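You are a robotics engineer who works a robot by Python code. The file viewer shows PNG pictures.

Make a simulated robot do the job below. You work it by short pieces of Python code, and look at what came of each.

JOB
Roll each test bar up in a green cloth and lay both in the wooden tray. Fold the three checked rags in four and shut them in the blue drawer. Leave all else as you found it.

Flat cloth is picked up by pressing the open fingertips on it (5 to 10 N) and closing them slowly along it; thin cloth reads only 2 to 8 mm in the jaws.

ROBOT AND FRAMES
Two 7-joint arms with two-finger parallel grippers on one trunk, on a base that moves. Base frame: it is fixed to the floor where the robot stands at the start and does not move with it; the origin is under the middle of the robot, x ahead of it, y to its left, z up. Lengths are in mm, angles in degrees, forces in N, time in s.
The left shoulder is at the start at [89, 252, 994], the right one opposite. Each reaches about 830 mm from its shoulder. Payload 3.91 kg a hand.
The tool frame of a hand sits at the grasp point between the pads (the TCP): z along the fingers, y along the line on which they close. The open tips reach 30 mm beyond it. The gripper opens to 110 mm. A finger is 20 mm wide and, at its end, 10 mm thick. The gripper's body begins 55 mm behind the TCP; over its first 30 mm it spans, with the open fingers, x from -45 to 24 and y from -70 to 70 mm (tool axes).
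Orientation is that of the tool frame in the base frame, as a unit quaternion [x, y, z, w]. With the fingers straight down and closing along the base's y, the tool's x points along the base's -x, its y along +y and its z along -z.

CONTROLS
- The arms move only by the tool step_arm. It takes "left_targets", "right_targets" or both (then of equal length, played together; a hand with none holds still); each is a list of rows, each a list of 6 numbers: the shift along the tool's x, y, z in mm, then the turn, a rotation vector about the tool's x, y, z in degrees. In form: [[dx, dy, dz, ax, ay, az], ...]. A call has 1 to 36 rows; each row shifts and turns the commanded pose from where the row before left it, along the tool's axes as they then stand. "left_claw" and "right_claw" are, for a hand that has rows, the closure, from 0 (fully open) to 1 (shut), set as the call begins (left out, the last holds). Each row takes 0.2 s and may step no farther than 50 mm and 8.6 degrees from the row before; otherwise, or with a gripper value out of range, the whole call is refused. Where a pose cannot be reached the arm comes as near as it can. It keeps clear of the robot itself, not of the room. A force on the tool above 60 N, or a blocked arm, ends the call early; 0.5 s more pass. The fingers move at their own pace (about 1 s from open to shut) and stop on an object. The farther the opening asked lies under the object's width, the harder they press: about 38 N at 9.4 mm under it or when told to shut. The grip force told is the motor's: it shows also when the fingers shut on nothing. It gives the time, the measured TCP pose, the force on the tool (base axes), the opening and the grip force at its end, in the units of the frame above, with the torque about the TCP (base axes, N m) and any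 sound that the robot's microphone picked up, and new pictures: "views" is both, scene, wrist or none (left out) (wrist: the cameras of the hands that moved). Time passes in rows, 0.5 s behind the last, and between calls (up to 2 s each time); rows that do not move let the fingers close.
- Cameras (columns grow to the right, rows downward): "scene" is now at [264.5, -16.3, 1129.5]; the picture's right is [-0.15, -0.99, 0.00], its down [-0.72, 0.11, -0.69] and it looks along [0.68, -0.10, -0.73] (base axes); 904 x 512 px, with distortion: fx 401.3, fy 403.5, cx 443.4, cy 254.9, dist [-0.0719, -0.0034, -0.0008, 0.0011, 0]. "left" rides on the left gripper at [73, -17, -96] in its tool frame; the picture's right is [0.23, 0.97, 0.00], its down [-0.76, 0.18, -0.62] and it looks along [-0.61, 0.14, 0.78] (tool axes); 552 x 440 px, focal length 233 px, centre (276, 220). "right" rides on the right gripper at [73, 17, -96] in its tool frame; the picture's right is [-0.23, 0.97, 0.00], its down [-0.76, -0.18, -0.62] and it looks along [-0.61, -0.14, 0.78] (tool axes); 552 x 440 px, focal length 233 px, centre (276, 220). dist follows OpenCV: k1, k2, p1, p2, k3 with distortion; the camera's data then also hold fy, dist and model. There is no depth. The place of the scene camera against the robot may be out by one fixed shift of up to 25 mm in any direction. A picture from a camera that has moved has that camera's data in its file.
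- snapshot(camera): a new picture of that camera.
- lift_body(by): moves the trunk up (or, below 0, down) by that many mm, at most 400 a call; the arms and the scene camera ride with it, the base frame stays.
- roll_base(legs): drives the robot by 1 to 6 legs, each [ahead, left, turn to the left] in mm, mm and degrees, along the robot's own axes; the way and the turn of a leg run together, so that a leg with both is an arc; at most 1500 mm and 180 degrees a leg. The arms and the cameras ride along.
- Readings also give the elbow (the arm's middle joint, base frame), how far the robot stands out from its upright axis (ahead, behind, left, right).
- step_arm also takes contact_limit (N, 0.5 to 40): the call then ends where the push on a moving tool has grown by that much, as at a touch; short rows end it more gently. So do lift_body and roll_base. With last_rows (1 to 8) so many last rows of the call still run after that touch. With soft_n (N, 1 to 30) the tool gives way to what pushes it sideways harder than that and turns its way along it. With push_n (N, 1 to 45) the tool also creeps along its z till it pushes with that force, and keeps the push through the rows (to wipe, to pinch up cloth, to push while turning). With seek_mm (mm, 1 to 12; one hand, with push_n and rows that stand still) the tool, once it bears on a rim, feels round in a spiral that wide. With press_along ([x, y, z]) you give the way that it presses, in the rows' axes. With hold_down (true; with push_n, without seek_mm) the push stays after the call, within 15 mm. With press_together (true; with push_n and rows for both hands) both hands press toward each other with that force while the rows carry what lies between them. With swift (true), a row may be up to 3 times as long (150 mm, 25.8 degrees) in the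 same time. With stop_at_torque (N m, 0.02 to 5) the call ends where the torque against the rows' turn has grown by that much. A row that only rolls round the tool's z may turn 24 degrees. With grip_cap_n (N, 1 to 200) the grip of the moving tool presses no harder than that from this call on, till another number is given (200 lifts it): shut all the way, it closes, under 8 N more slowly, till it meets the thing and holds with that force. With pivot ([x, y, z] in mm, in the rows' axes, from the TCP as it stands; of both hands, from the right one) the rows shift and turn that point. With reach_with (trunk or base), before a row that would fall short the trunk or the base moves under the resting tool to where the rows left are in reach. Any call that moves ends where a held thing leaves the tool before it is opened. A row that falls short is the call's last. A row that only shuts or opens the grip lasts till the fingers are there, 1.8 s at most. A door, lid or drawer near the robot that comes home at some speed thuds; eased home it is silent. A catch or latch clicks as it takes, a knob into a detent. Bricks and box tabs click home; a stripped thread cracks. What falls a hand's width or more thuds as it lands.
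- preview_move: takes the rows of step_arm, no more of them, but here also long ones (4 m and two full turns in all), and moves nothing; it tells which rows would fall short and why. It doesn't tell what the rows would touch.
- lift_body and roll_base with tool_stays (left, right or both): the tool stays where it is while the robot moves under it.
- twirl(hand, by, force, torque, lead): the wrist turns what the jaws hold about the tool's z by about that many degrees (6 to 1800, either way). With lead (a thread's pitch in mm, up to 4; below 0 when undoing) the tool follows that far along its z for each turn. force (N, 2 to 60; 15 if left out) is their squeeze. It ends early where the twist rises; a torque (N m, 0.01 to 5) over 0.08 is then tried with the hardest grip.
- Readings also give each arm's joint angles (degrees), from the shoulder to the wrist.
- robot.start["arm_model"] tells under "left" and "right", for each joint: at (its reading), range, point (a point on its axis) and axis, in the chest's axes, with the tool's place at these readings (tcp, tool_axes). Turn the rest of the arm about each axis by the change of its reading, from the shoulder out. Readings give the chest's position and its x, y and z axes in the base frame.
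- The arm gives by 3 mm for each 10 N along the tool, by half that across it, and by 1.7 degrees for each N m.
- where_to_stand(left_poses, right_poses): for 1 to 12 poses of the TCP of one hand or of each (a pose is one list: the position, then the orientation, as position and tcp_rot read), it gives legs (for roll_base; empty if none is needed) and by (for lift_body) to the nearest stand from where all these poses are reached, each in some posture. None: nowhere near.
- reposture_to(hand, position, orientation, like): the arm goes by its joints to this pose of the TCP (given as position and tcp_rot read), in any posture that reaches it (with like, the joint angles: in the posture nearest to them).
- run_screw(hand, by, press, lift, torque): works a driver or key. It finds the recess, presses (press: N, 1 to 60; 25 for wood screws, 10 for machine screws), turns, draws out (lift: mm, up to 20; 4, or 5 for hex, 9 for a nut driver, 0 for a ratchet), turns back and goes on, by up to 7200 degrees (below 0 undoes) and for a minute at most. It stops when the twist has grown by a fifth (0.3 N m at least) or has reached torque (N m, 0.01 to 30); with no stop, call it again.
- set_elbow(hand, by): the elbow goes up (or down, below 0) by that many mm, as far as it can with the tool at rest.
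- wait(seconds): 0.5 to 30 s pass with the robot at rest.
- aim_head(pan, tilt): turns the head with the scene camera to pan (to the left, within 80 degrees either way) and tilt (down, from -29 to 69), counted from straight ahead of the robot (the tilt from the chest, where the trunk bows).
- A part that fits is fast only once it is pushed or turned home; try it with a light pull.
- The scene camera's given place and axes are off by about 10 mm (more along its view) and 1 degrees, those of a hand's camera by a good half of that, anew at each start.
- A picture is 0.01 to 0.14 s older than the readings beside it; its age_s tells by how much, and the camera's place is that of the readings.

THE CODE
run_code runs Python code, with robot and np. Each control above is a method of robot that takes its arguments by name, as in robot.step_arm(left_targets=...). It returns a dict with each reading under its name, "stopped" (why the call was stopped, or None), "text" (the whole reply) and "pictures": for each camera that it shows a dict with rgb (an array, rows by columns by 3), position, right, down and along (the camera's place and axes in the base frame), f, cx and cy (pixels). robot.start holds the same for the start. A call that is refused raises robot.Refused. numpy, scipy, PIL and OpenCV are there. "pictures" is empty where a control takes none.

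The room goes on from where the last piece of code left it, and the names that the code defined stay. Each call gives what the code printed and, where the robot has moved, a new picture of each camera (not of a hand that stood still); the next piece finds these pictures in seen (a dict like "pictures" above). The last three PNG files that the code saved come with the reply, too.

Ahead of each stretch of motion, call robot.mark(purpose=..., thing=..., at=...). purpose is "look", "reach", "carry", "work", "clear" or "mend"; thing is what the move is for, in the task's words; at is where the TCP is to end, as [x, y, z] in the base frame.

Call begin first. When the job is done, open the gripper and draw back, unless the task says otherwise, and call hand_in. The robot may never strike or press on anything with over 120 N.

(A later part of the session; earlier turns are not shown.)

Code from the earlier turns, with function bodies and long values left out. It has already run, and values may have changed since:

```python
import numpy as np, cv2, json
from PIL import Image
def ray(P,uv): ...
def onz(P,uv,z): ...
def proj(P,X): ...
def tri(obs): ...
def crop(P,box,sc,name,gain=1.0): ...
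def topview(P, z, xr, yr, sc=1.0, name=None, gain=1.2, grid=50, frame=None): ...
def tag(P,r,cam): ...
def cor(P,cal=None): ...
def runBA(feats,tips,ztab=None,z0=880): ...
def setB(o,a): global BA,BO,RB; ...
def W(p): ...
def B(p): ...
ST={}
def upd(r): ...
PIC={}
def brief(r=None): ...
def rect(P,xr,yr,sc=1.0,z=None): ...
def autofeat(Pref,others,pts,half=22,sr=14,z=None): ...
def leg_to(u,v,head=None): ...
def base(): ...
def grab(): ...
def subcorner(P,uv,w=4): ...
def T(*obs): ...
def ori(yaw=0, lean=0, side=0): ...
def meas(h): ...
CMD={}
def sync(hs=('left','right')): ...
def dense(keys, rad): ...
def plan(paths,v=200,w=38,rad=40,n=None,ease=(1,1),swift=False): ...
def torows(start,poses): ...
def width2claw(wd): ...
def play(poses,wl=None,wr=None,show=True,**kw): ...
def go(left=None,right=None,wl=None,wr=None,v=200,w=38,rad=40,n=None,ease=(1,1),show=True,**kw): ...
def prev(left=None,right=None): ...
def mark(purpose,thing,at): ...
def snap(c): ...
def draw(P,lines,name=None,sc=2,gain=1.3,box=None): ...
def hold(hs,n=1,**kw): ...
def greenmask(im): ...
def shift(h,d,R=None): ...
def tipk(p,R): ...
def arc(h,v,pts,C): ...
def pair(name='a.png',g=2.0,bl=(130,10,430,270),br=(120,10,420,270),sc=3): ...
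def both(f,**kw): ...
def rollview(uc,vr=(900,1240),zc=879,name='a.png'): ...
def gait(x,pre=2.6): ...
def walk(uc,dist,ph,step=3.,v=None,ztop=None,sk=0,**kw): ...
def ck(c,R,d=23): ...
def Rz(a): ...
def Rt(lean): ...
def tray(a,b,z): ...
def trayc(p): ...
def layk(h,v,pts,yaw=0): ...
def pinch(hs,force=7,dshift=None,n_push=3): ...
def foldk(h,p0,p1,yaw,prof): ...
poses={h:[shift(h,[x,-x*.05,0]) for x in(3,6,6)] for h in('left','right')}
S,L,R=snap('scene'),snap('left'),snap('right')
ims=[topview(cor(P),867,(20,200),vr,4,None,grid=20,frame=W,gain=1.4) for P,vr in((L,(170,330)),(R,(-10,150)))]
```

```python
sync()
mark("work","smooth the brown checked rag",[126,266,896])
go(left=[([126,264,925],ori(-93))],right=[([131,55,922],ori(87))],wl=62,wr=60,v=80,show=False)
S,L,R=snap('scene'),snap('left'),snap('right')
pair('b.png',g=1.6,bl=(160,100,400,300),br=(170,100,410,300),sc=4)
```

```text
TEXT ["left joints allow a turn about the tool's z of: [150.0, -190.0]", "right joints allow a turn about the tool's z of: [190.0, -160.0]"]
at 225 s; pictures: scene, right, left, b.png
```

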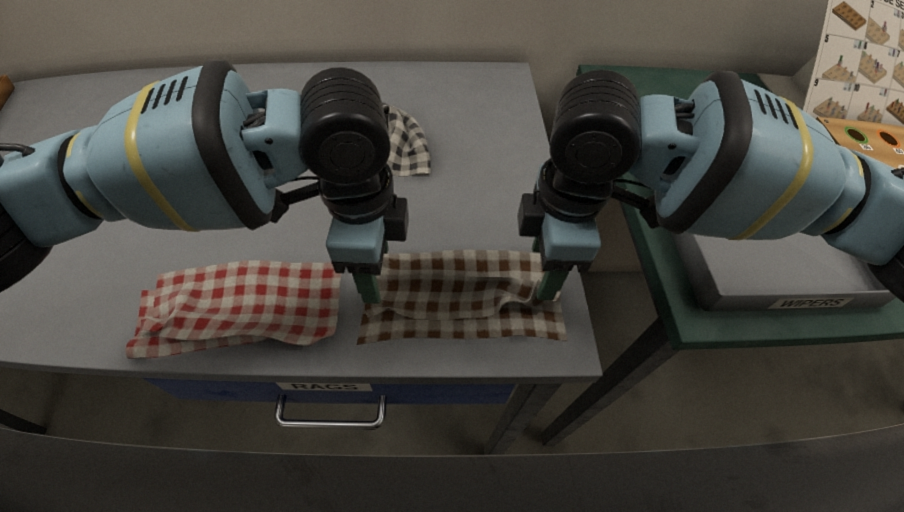

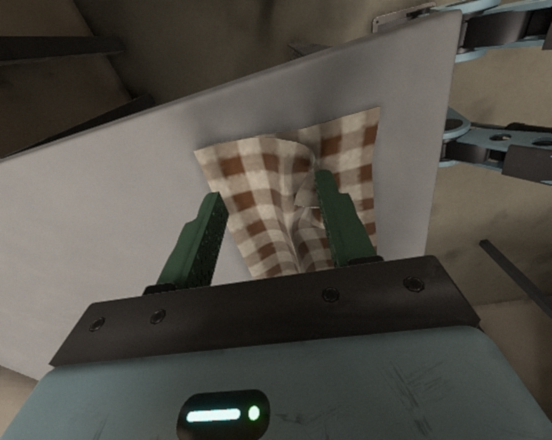

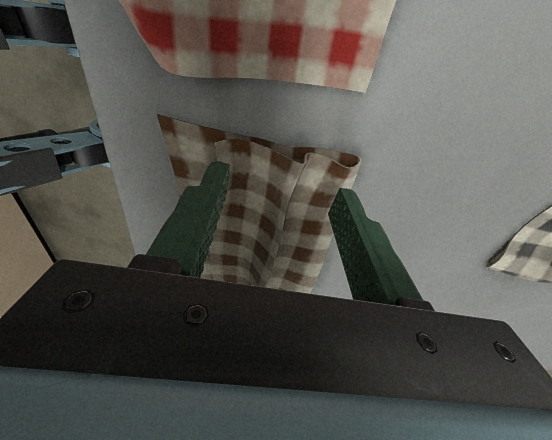

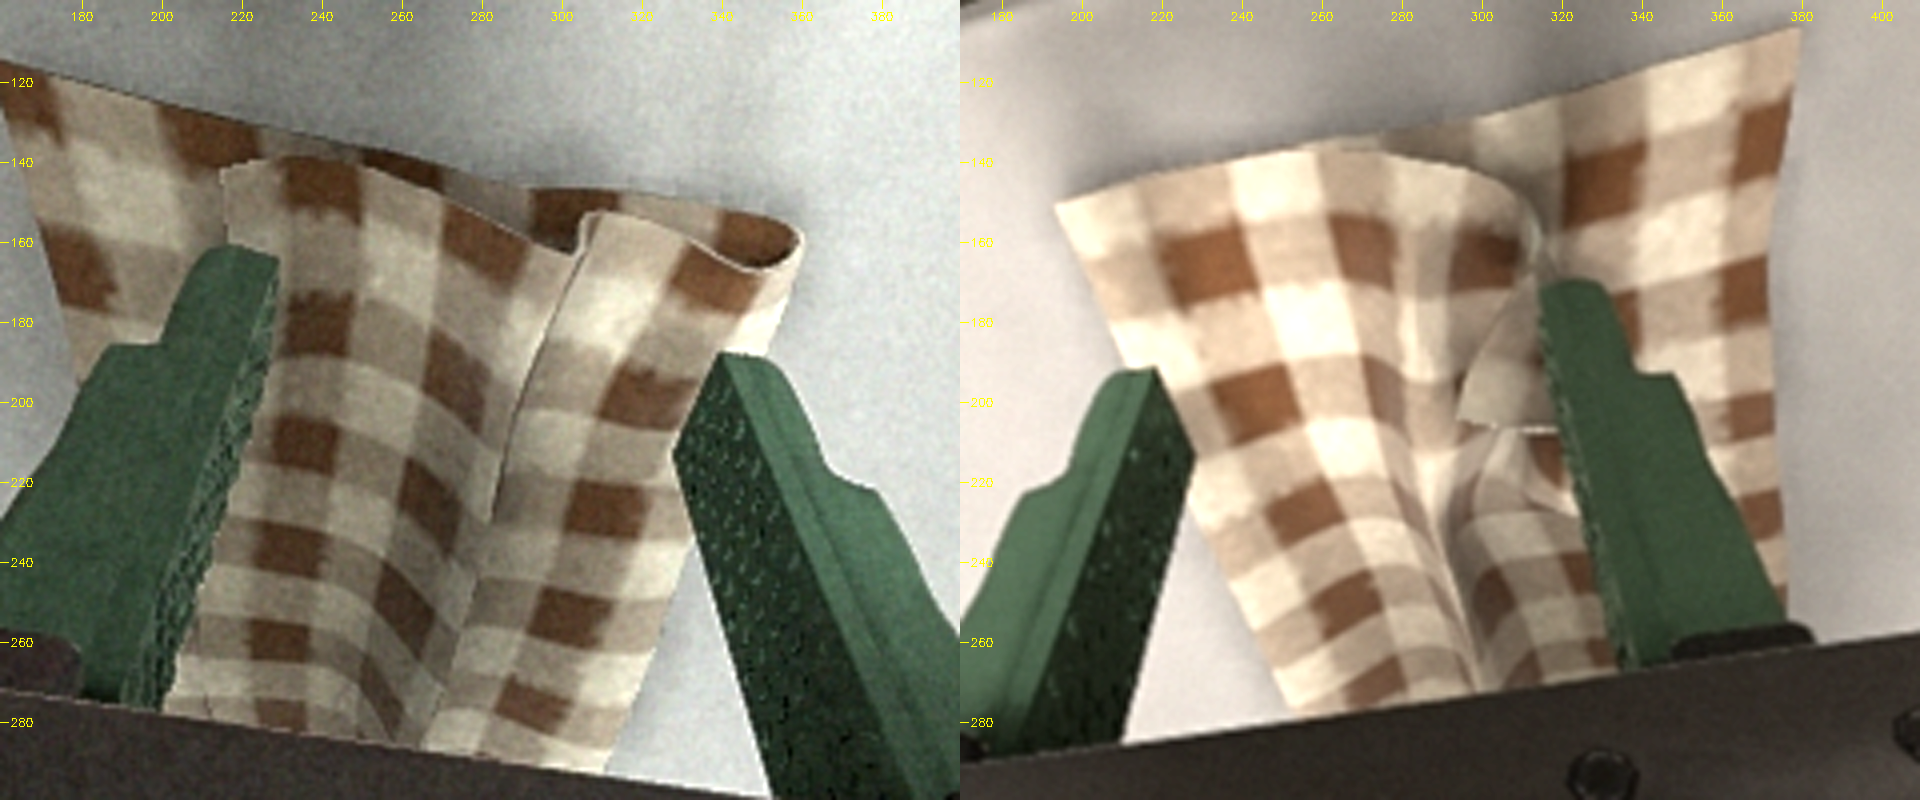

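```python
go(left=[([126,264,898.5],ori(-93))],v=80,show=False)
hold(['left'],3,push_n=5,show=False)
play({'left':[shift('left',[-x,x*.05,0]) for x in(4,7)]},wl=76,push_n=5,show=False)
play({'left':[shift('left',[-x,x*.05,0]) for x in(4,7)]},wl=90,push_n=5)
mark("work","smooth the brown checked rag",[20,55,897])
go(right=[([112,53,905],ori(87)),([100,53,897.5],ori(87)),([14,52,897],ori(87))],v=70,rad=8)
S,L,R=snap('scene'),snap('left'),snap('right')
pair('b.png',g=1.6,bl=(140,100,420,300),br=(90,80,370,280),sc=3);crop(S,(330,230,600,370),5,'a.png',1.4)
```

```text
TEXT ["left joints allow a turn about the tool's z of: [160.0, -200.0]"]
  TEXT ["left joints allow a turn about the tool's z of: [160.0, -200.0]"]
  TEXT ["left joints allow a turn about the tool's z of: [160.0, -200.0]"]
t=228.6 stop=None
 left B=[112.4 264.4 895.7] z=[   0.   -0. -100.] y=[100.  -5.   0.] F=[1.2 0.8 4.4] w=89.9 g=0.1 q=[ 90.  28. -85. 108.  72. -90. -14.]
 right B=[130.4  55.5 922.2] z=[   0.   -0. -100.] y=[-100.    5.   -0.] F=[-0.1 -0.1  0.5] w=60.3 g=0.1 q=[ 91.  33. -81. 108.  74. -94. -13.]
  err left [0. 0. 0.] 0.0 rows 2
  TEXT ["left joints allow a turn about the tool's z of: [160.0, -200.0]"]
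t=231.3 stop=None
 left B=[111.6 264.7 895.7] z=[   0.   -0. -100.] y=[100.  -5.   0.] F=[ 0.9 -0.   4.7] w=89.9 g=0.0 q=[ 90.  28. -85. 108.  72. -90. -14.]
 right B=[ 13.6  52.1 897.3] z=[   0.   -0. -100.] y=[-100.    5.   -0.] F=[-0.1 -0.3  0.4] w=60.3 g=0.1 q=[ 84.  38. -85. 130.  67. -94.   4.]
  err right [-0.4  0.1  0.3] 0.2 rows 11
  TEXT ["right joints allow a turn about the tool's z of: [180.0, -180.0]"]
at 231 s; pictures: scene, right, left, b.png, a.png
```

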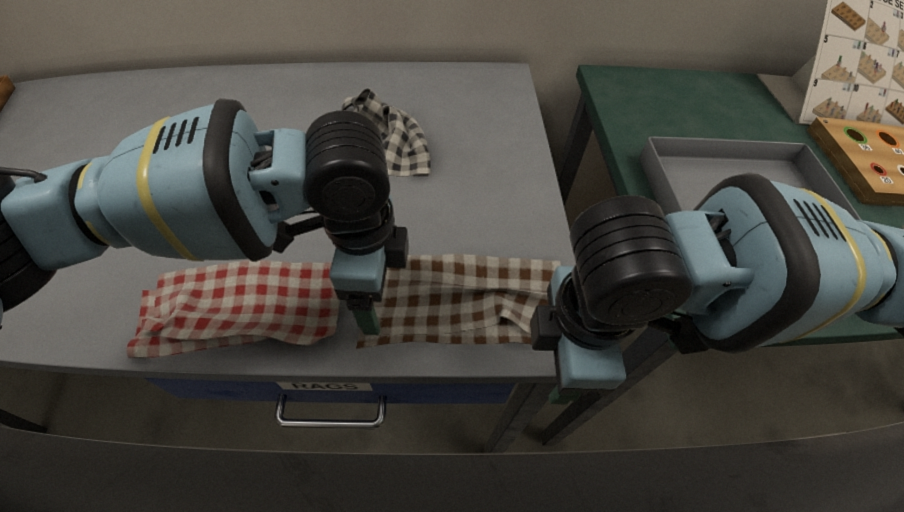

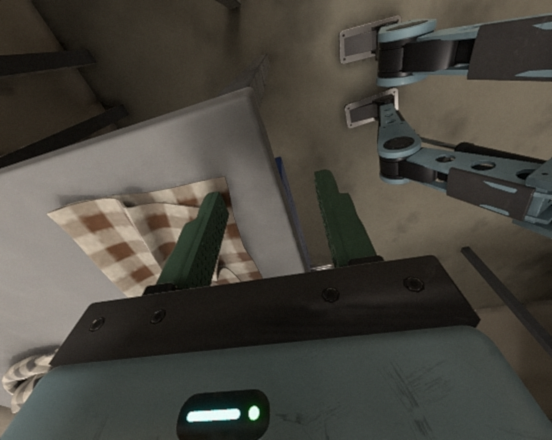

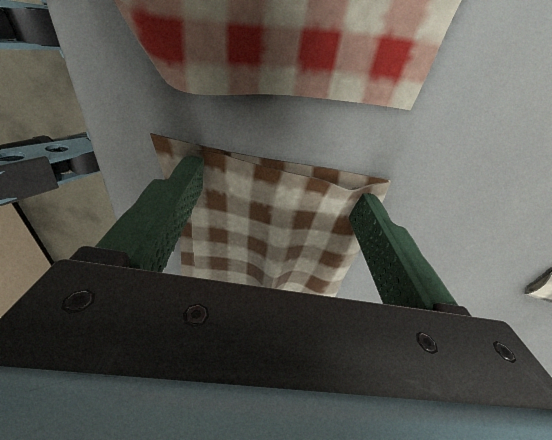

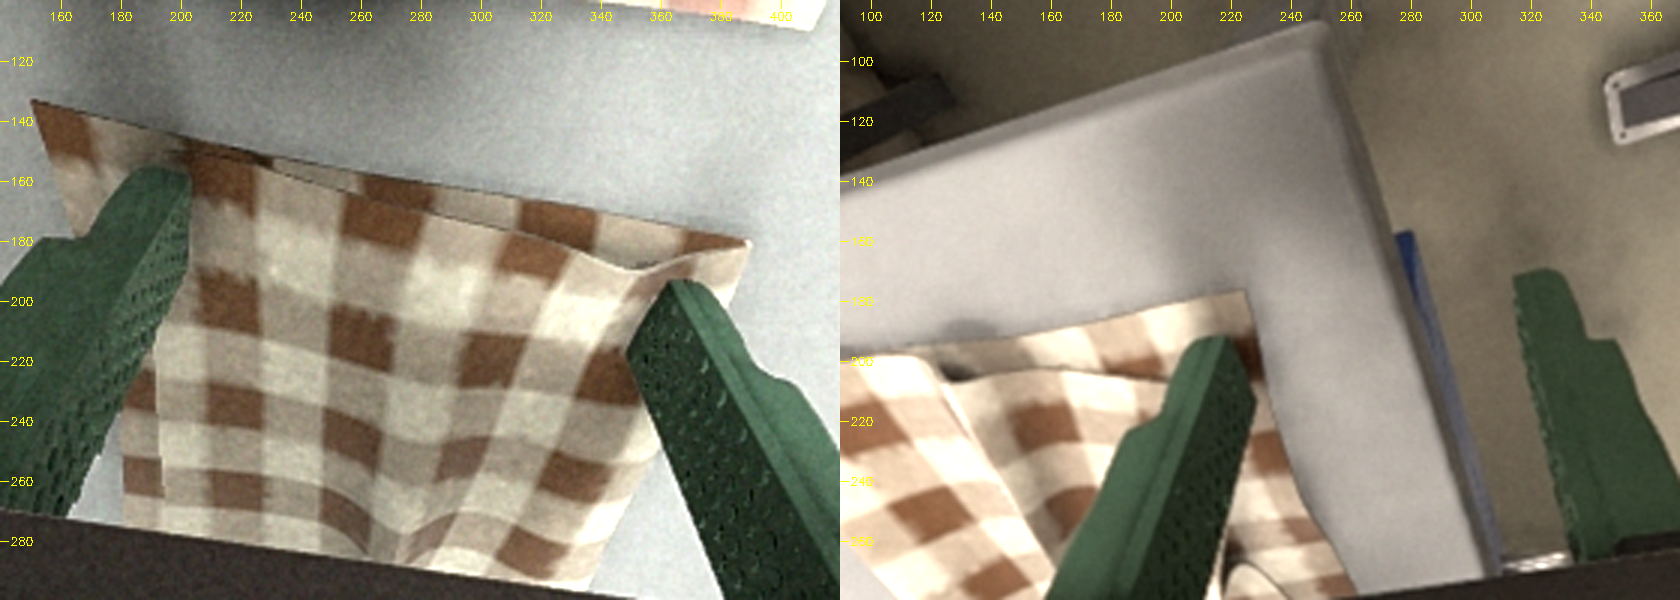

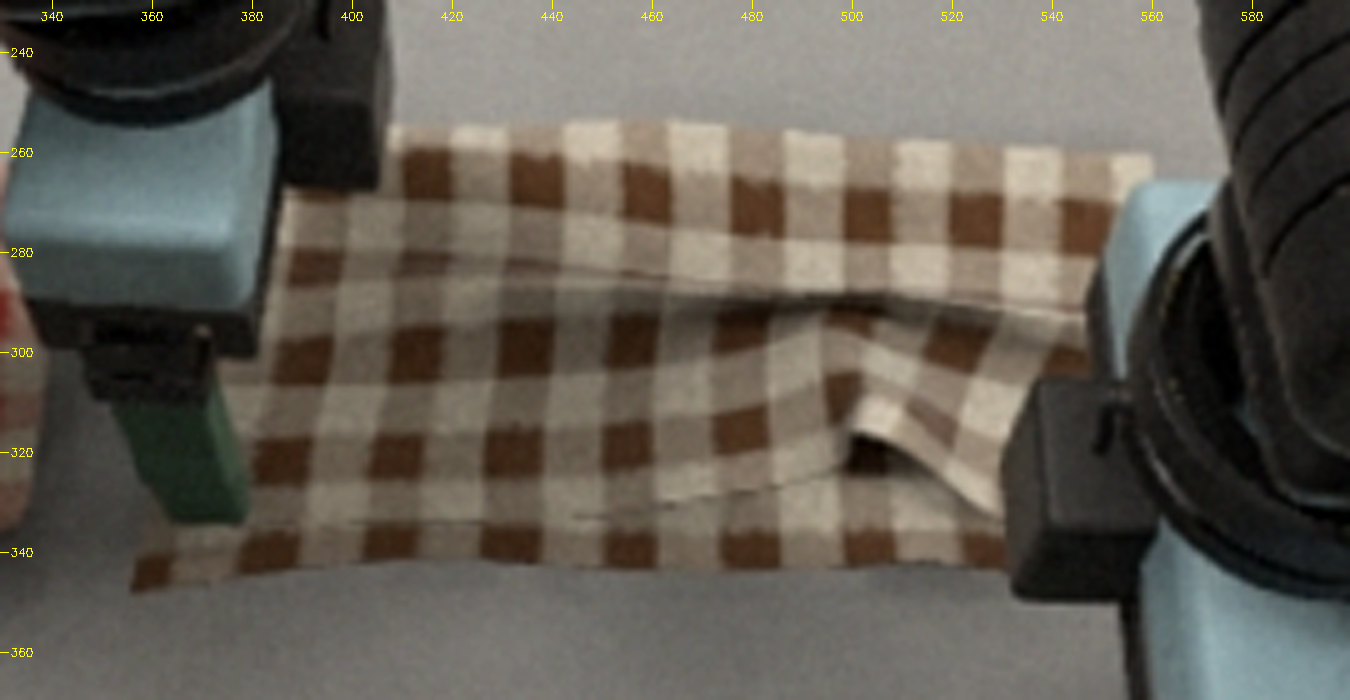

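```python
go(right=[([22,56,898.5],ori(87)),([26,58,896],ori(87))],n=2,show=False)
hold(['right'],2,push_n=3,show=False)
play({'right':[shift('right',[-6*f,-15*f,0]) for f in(.2,.5,.8,1)]},push_n=3)
mark("clear","brown checked rag",[110,330,1010])
go(left=[shift('left',[0,0,30]),([120,330,1010],ori(-90))],right=[shift('right',[0,0,30]),([100,-20,1010],ori(90))],v=160,rad=25)
S,L,R=snap('scene'),snap('left'),snap('right')
topview(cor(S),865,(10,200),(-10,620),2.6,'a.png',grid=20,frame=W,gain=1.4);
```

```text
TEXT ["right joints allow a turn about the tool's z of: [180.0, -180.0]"]
  TEXT ["right joints allow a turn about the tool's z of: [180.0, -180.0]"]
t=234.0 stop=None
 left B=[111.4 264.7 895.7] z=[   0.   -0. -100.] y=[100.  -5.   0.] F=[ 0.9 -0.   4.4] w=89.9 g=0.0 q=[ 90.  28. -86. 108.  72. -90. -14.]
 right B=[ 20.2  43.6 893.8] z=[   1.    0. -100.] y=[-100.    5.   -1.] F=[0.5 1.2 3. ] w=60.3 g=0.3 q=[ 84.  39. -85. 129.  67. -93.   2.]
  err right [0. 0. 0.] 0.0 rows 4
  TEXT ["right joints allow a turn about the tool's z of: [180.0, -180.0]"]
t=235.8 stop=None
 left B=[ 119.5  329.9 1008.3] z=[   0.    0. -100.] y=[100.  -1.   0.] F=[-0.5  0.6  0.2] w=89.9 g=0.0 q=[  99.   38.  -76.  114.   84. -100.  -16.]
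 right B=[ 100.7  -20.6 1009.1] z=[  -1.   -0. -100.] y=[-100.   -0.    1.] F=[-0.1 -0.   0.2] w=60.3 g=0.2 q=[  96.   47.  -73.  120.   86. -101.  -18.]
  err left [-0.5 -0.1 -1.7] 0.3 rows 7
  err right [ 0.7 -0.6 -0.9] 0.4 rows 7
  TEXT ["left joints allow a turn about the tool's z of: [150.0, -190.0]", "right joints allow a turn about the tool's z of: [190.0, -150.0]"]
at 236 s; pictures: scene, right, left, a.png
```

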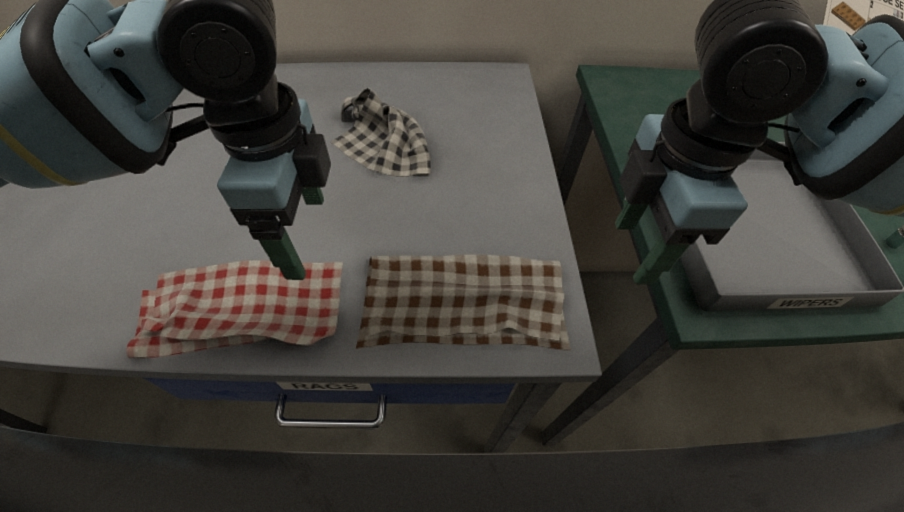

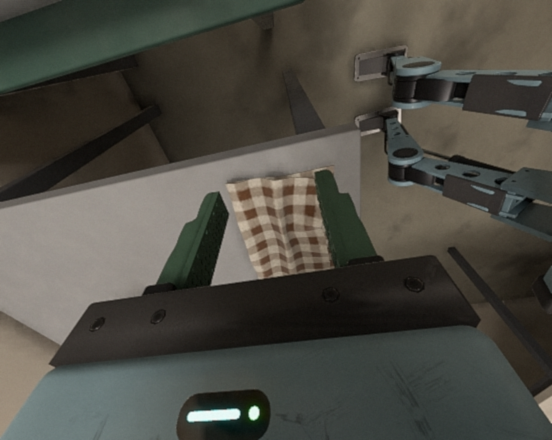

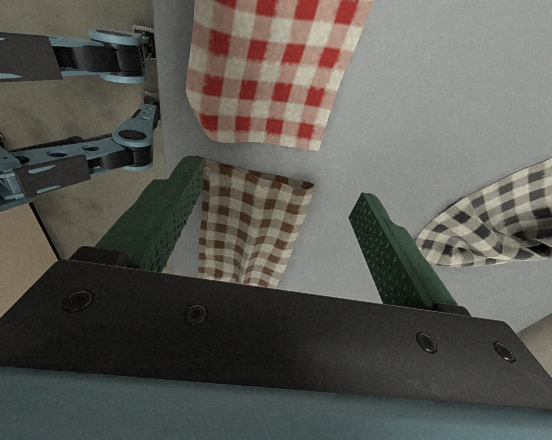

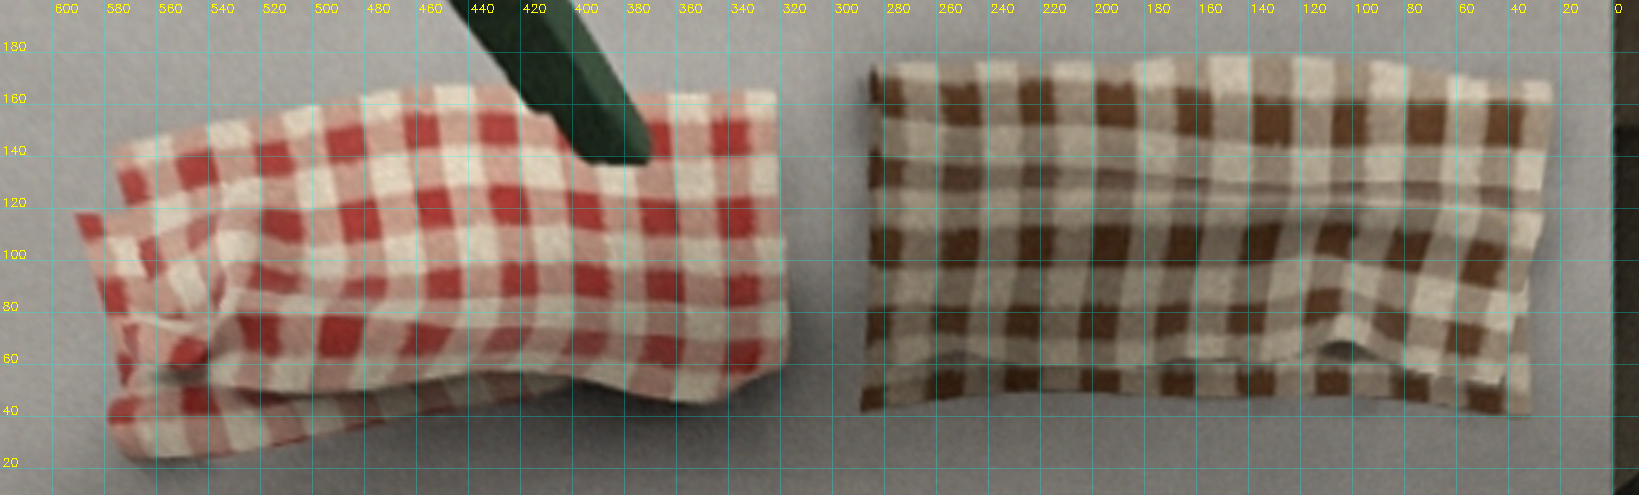

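```python
brief()
P=snap('scene')
```

```text
t=235.8 stop=None
 left B=[ 119.5  329.9 1008.3] z=[   0.    0. -100.] y=[100.  -1.   0.] F=[-0.5  0.6  0.2] w=89.9 g=0.0 q=[  99.   38.  -76.  114.   84. -100.  -16.]
 right B=[ 100.7  -20.6 1009.1] z=[  -1.   -0. -100.] y=[-100.   -0.    1.] F=[-0.1 -0.   0.2] w=60.3 g=0.2 q=[  96.   47.  -73.  120.   86. -101.  -18.]
at 236 s; pictures: none, as the robot has not moved
```

```python
P=PIC['scene']
Image.fromarray(cv2.resize(P['rgb'],None,fx=1.8,fy=1.8,interpolation=cv2.INTER_CUBIC)).save('s.png')
_=topview(cor(P),864,(-20,690),(-40,760),1.5,'t.png',grid=50,frame=W,gain=1.5)
```

```text
at 236 s; pictures: s.png, t.png
```

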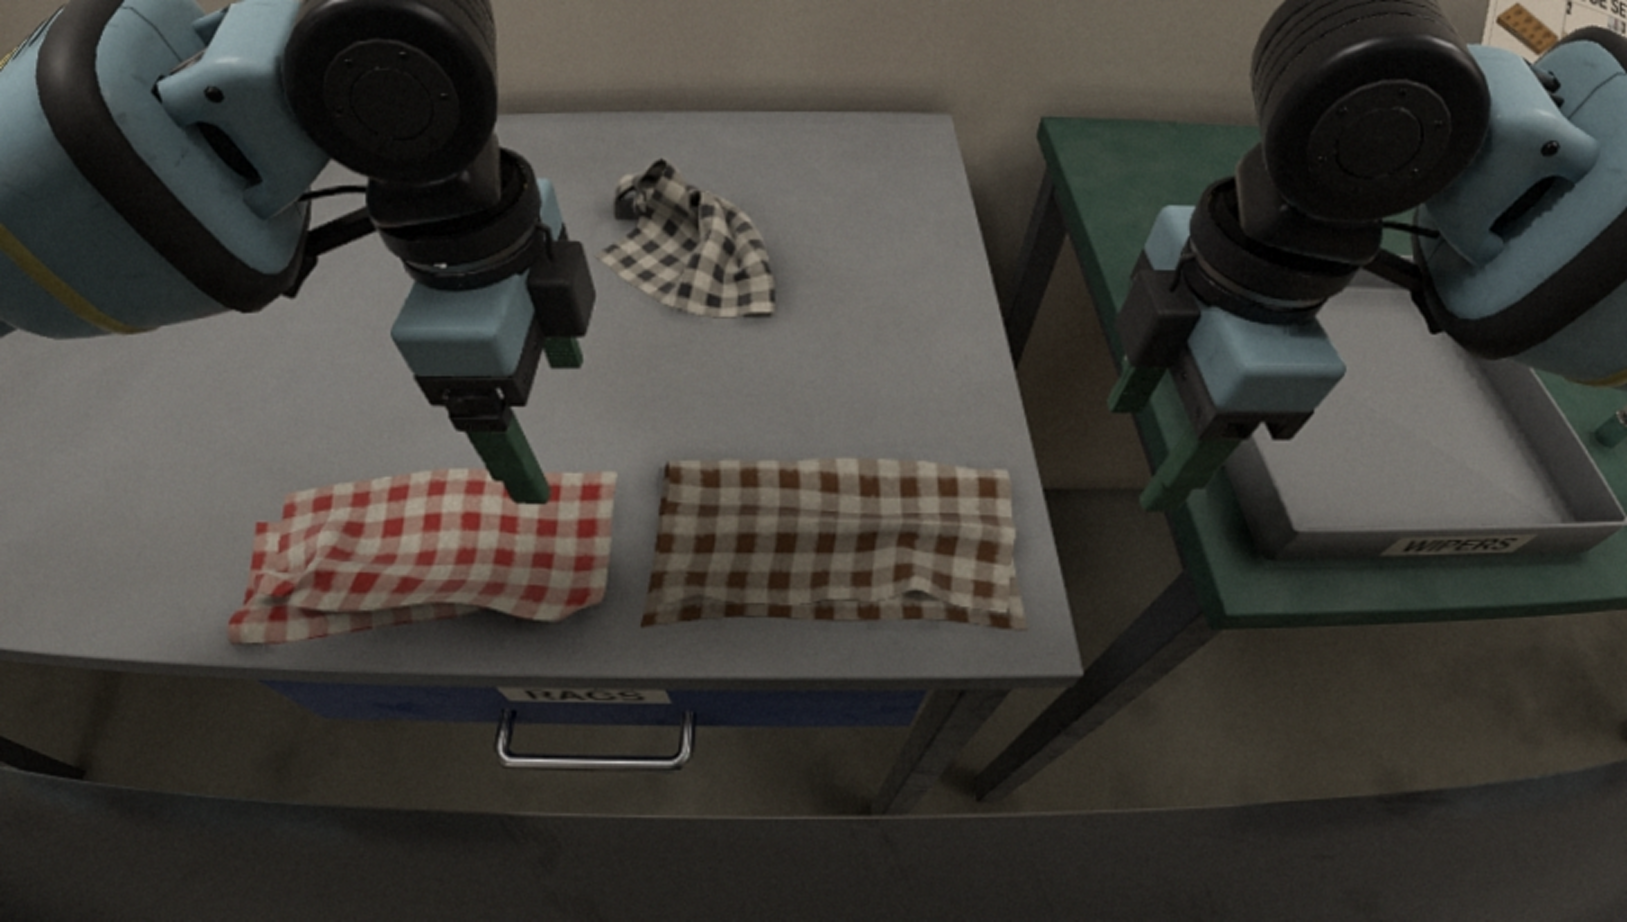

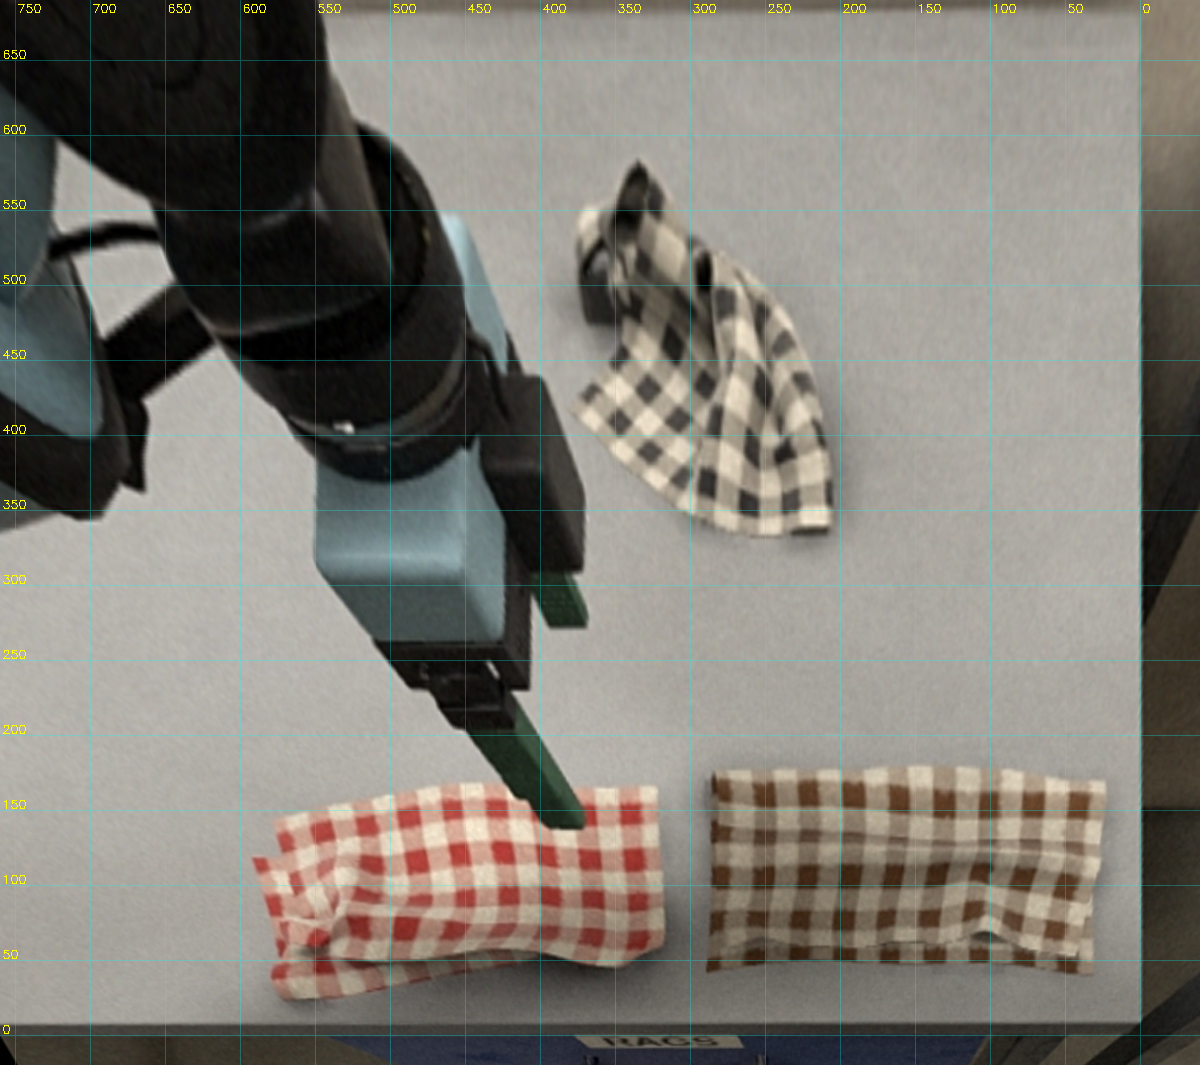

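```python
snap('left');snap('right')
pair('a.png',g=2.0,bl=(0,0,552,440),br=(0,0,552,440),sc=2)
crop(PIC['scene'],(320,75,450,190),9,'b.png',1.6)
for h in('left','right'): print(h,[(j['range']) for j in robot.start['arm_model'][h]['joints']] if 'joints' in robot.start['arm_model'][h] else robot.start['arm_model'][h])
print(ST['chest'] if 'chest' in ST else [k for k in ST])
```

```text
left {'at': [152.01, 21.25, -96.33, 75.93, 112.63, -98.8, 55.27], 'range': [[-66.0, 170.0], [-23.0, 147.0], [-147.0, 147.0], [2.0, 144.0], [-164.0, 164.0], [-115.0, 115.0], [-172.0, 172.0]], 'point': [[20.0, 182.0, 0.0], [20.0, 252.0, 0.0], [63.7, 288.2, 82.2], [173.6, 344.8, 281.9], [220.2, 282.5, 348.9], [296.4, 113.2, 444.7], [328.9, 113.1, 400.3]], 'axis': [[0.0, -1.0, 0.0], [-0.883, 0.0, 0.4694], [-0.4375, -0.3624, -0.823], [0.8589, 0.1027, -0.5018], [-0.3648, 0.8104, -0.4585], [-0.6624, -0.5719, -0.4839], [-0.5909, 0.0016, 0.8068]], 'slides': [False, False, False, False, False, False, False], 'tcp': [408.7, 112.9, 291.4], 'tool_axes': [[-0.8068, -0.0026, -0.5909], [-0.0011, 1.0, -0.0029], [0.5909, -0.0016, -0.8068]]}
right {'at': [149.0, 55.82, -97.95, 102.73, 104.93, -97.44, 47.23], 'range': [[-66.0, 170.0], [-23.0, 147.0], [-147.0, 147.0], [2.0, 144.0], [-164.0, 164.0], [-115.0, 115.0], [-172.0, 172.0]], 'point': [[20.0, -182.0, 0.0], [20.0, -252.0, 0.0], [48.9, -334.6, 48.1], [132.5, -510.6, 179.2], [190.1, -459.9, 247.5], [286.9, -308.4, 354.0], [319.6, -308.1, 309.7]], 'axis': [[0.0, -1.0, 0.0], [0.8572, 0.0, -0.515], [0.2893, -0.8273, 0.4816], [-0.79, 0.0777, 0.6081], [0.4634, 0.7251, 0.5094], [0.5914, -0.6812, 0.4316], [0.5943, 0.0064, -0.8042]], 'slides': [False, False, False, False, False, False, False], 'tcp': [399.8, -307.2, 201.2], 'tool_axes': [[-0.8042, 0.0028, -0.5943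], [-0.0015, 1.0, 0.0069], [0.5943, 0.0064, -0.8042]]}
['stopped', 'clock', 'left_position', 'left_tcp_rot', 'left_wrist_force', 'left_moment', 'left_gripper_width', 'left_gripper_force', 'left_joint angles', 'left_elbow', 'right_position', 'right_tcp_rot', 'right_wrist_force', 'right_moment', 'right_gripper_width', 'right_gripper_force', 'right_joint angles', 'right_elbow', 'trunk travel left (down, up)', 'robot x, y, heading', 'stands out', 'chest position', 'chest axes', 'head pan, tilt', "left joints allow a turn about the tool's z of", 'left_mean force', 'right_mean force', 'stopped in row 5 (left hand)', "right joints allow a turn about the tool's z of", 'stopped in row 7 (left hand)']
at 236 s; pictures: b.png
```

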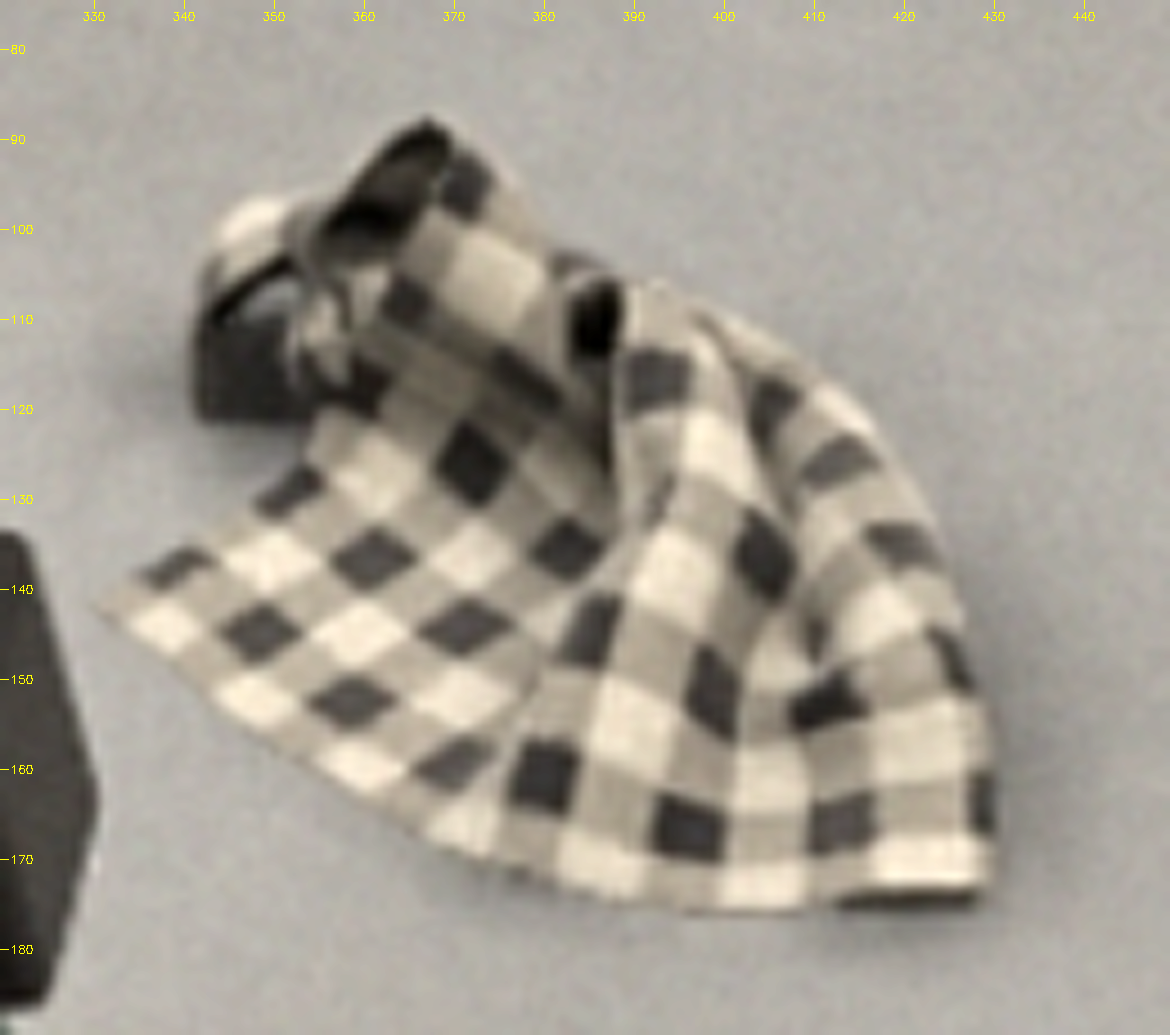

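```python
crop(PIC['left'],(0,0,552,440),2,'l2.png',2.0)
crop(PIC['right'],(0,0,552,440),2,'r2.png',2.0)
import os;print(os.getcwd())
```

```text
/workdir/runs/start0
at 236 s; pictures: l2.png, r2.png
```

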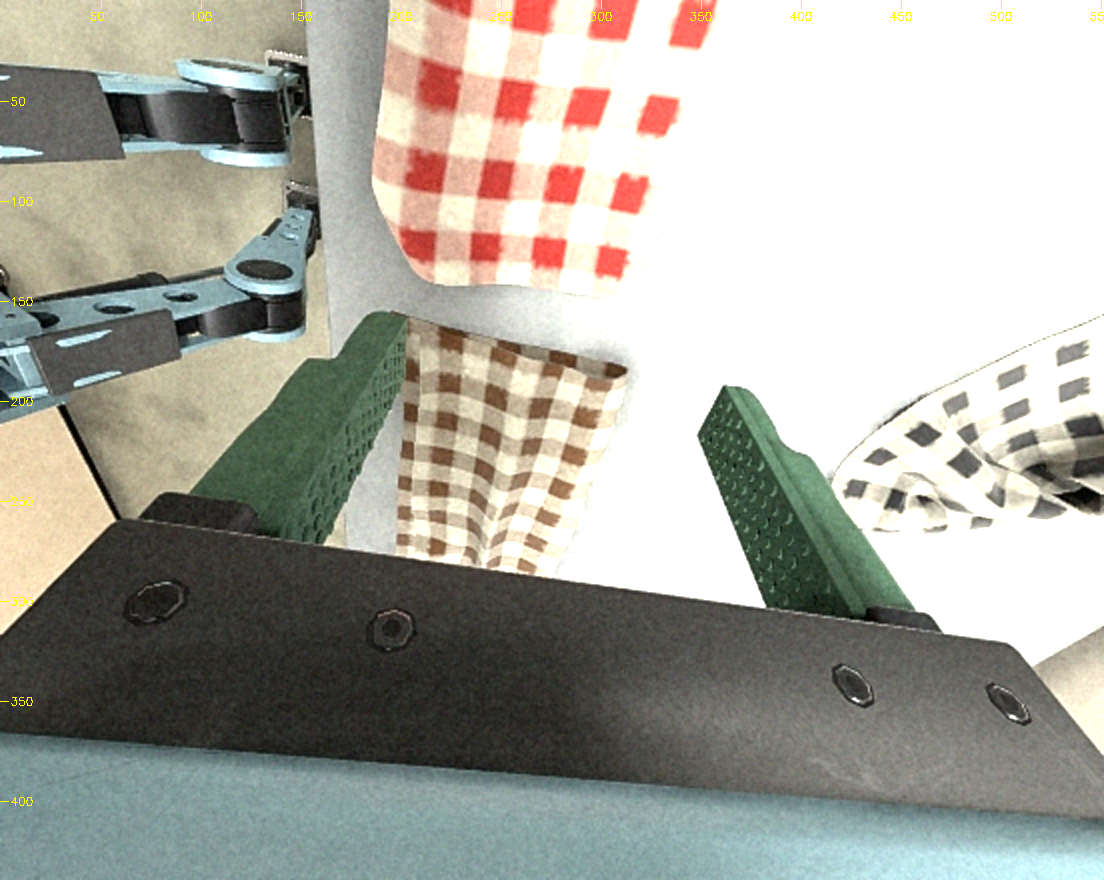

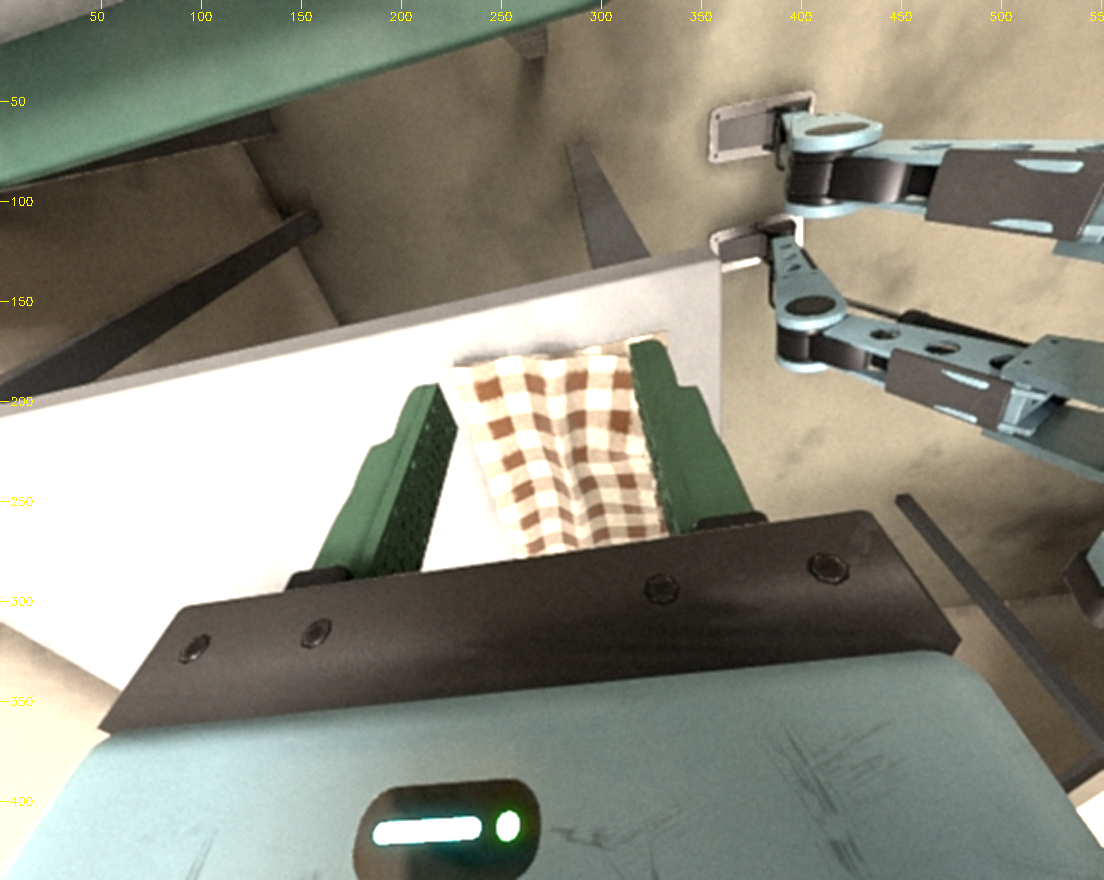

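```python
mark('reach','black checked rag',[415,360,960])
upd(robot.roll_base(legs=[leg_to(-230,185)]));sync();print(base());brief()
P=PIC['scene']
_=topview(cor(P),864,(280,620),(150,450),3,'t.png',grid=20,frame=W,gain=1.5)
r=prev(left=[(np.array([415,360,960.]),ori(-130)),(np.array([415,360,890.]),ori(-130))])
```

```text
(array([-233.8,  184. ]), np.float64(0.29))
t=237.2 stop=None
 left B=[ 199.   337.9 1007.5] z=[  -1.    0. -100.] y=[100.   0.  -1.] F=[-0.1  0.7 -0.1] w=89.9 g=0.0 q=[  99.   38.  -76.  114.   85. -100.  -16.]
 right B=[ 179.3  -12.3 1008.7] z=[  -1.   -0. -100.] y=[-100.    0.    1.] F=[0.1 0.1 0.3] w=60.3 g=0.1 q=[  96.   47.  -73.  120.   86. -101.  -18.]
every row is in reach
at 237 s; pictures: scene, right, left, t.png
```

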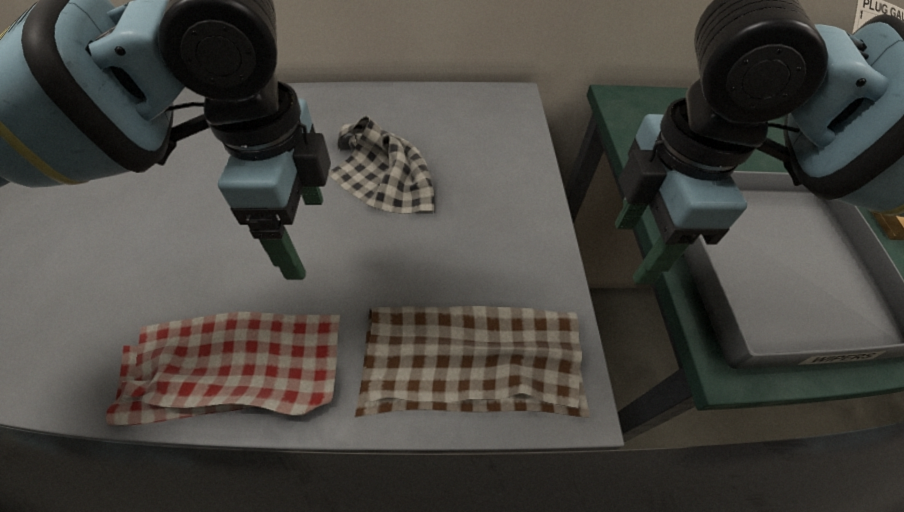

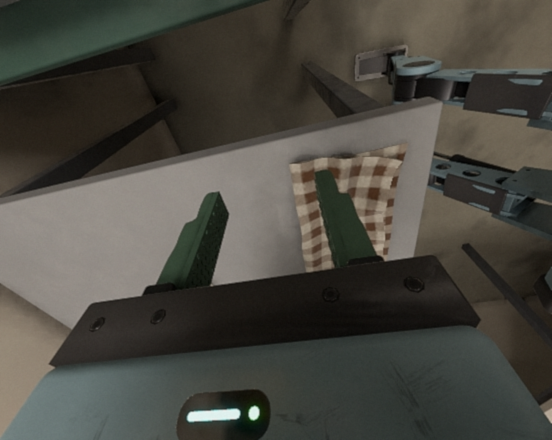

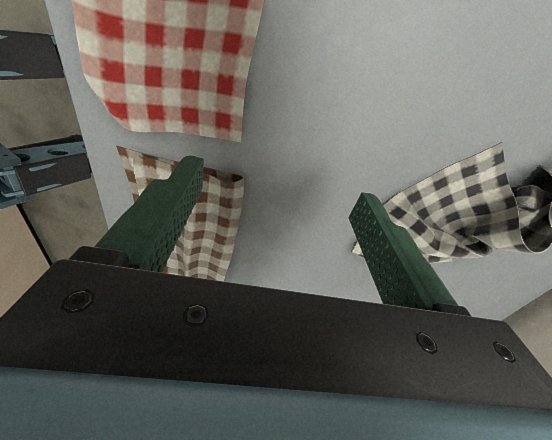

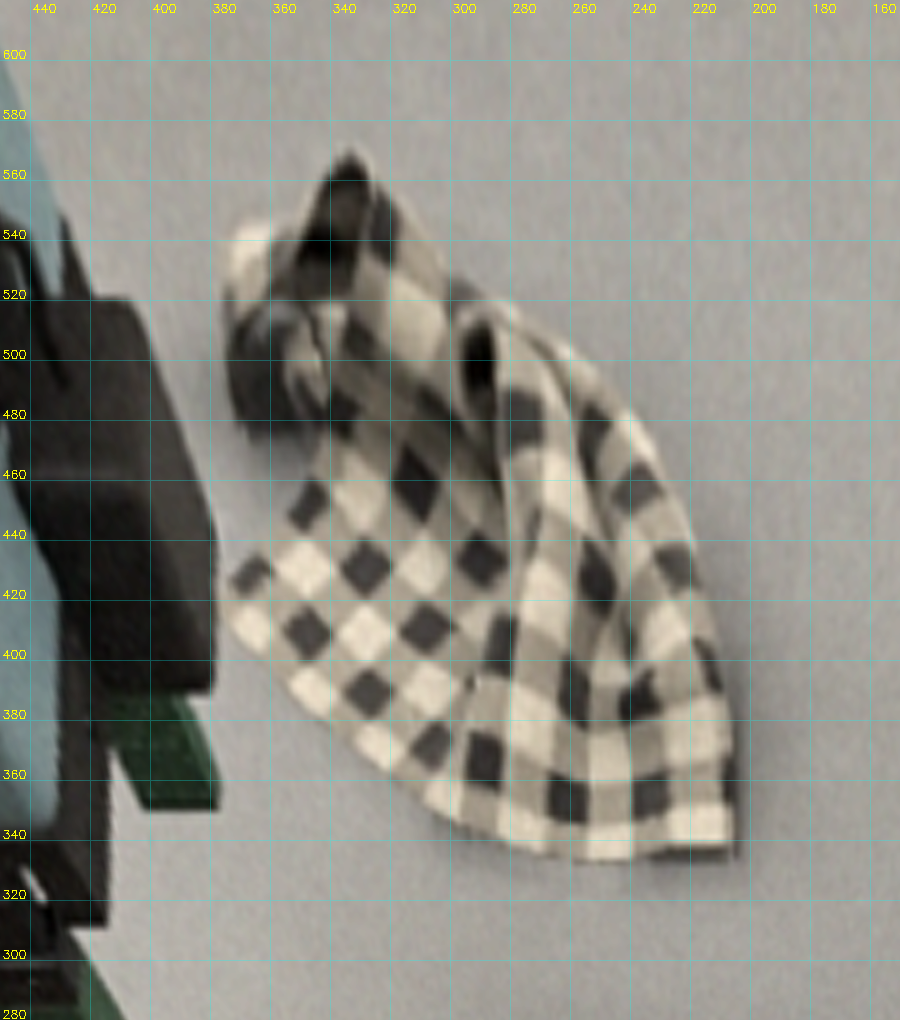

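```python
A=B(onz(cor(PIC['left']),(503,142),864));print(A)
A2=B(onz(cor(PIC['left']),(440,174),864));print(A2)
A=np.array([414,377.]);e=np.array([-.68,-.735]);n_=np.array([.735,-.68])
g=A+14*e+27*n_;print(g)
go(left=[(np.array([*(g-[40,0]),975.]),ori(-125)),(np.array([*g,935.]),ori(-132.7))],wl=46)
snap('left')
draw(PIC['left'],[[[*A,864],[*(A+60*e),864]],[[*A,864],[*(A+60*n_),864]],[[*g,864]]],'d.png',sc=3,gain=1.4,box=(100,0,460,300));
```

```text
[342.7 366.6 864. ]
[303.4 321.4 864. ]
[424.3 348.3]
t=239.2 stop=None
 left B=[424.  348.9 935.9] z=[  -0.   -0. -100.] y=[ 73. -68.   0.] F=[-0.4  0.8  0.2] w=46.2 g=0.1 q=[ 100.   11.  -79.   40.   77.  -88. -104.]
 right B=[ 178.9  -12.3 1009.4] z=[  -1.   -0. -100.] y=[-100.    0.    1.] F=[-0.2 -0.1  0.3] w=60.3 g=0.1 q=[  96.   47.  -73.  120.   86. -101.  -18.]
  err left [-0.3  0.6  0.9] 0.2 rows 8
  TEXT ["left joints allow a turn about the tool's z of: [60.0, -280.0]"]
at 239 s; pictures: scene, left, d.png
```

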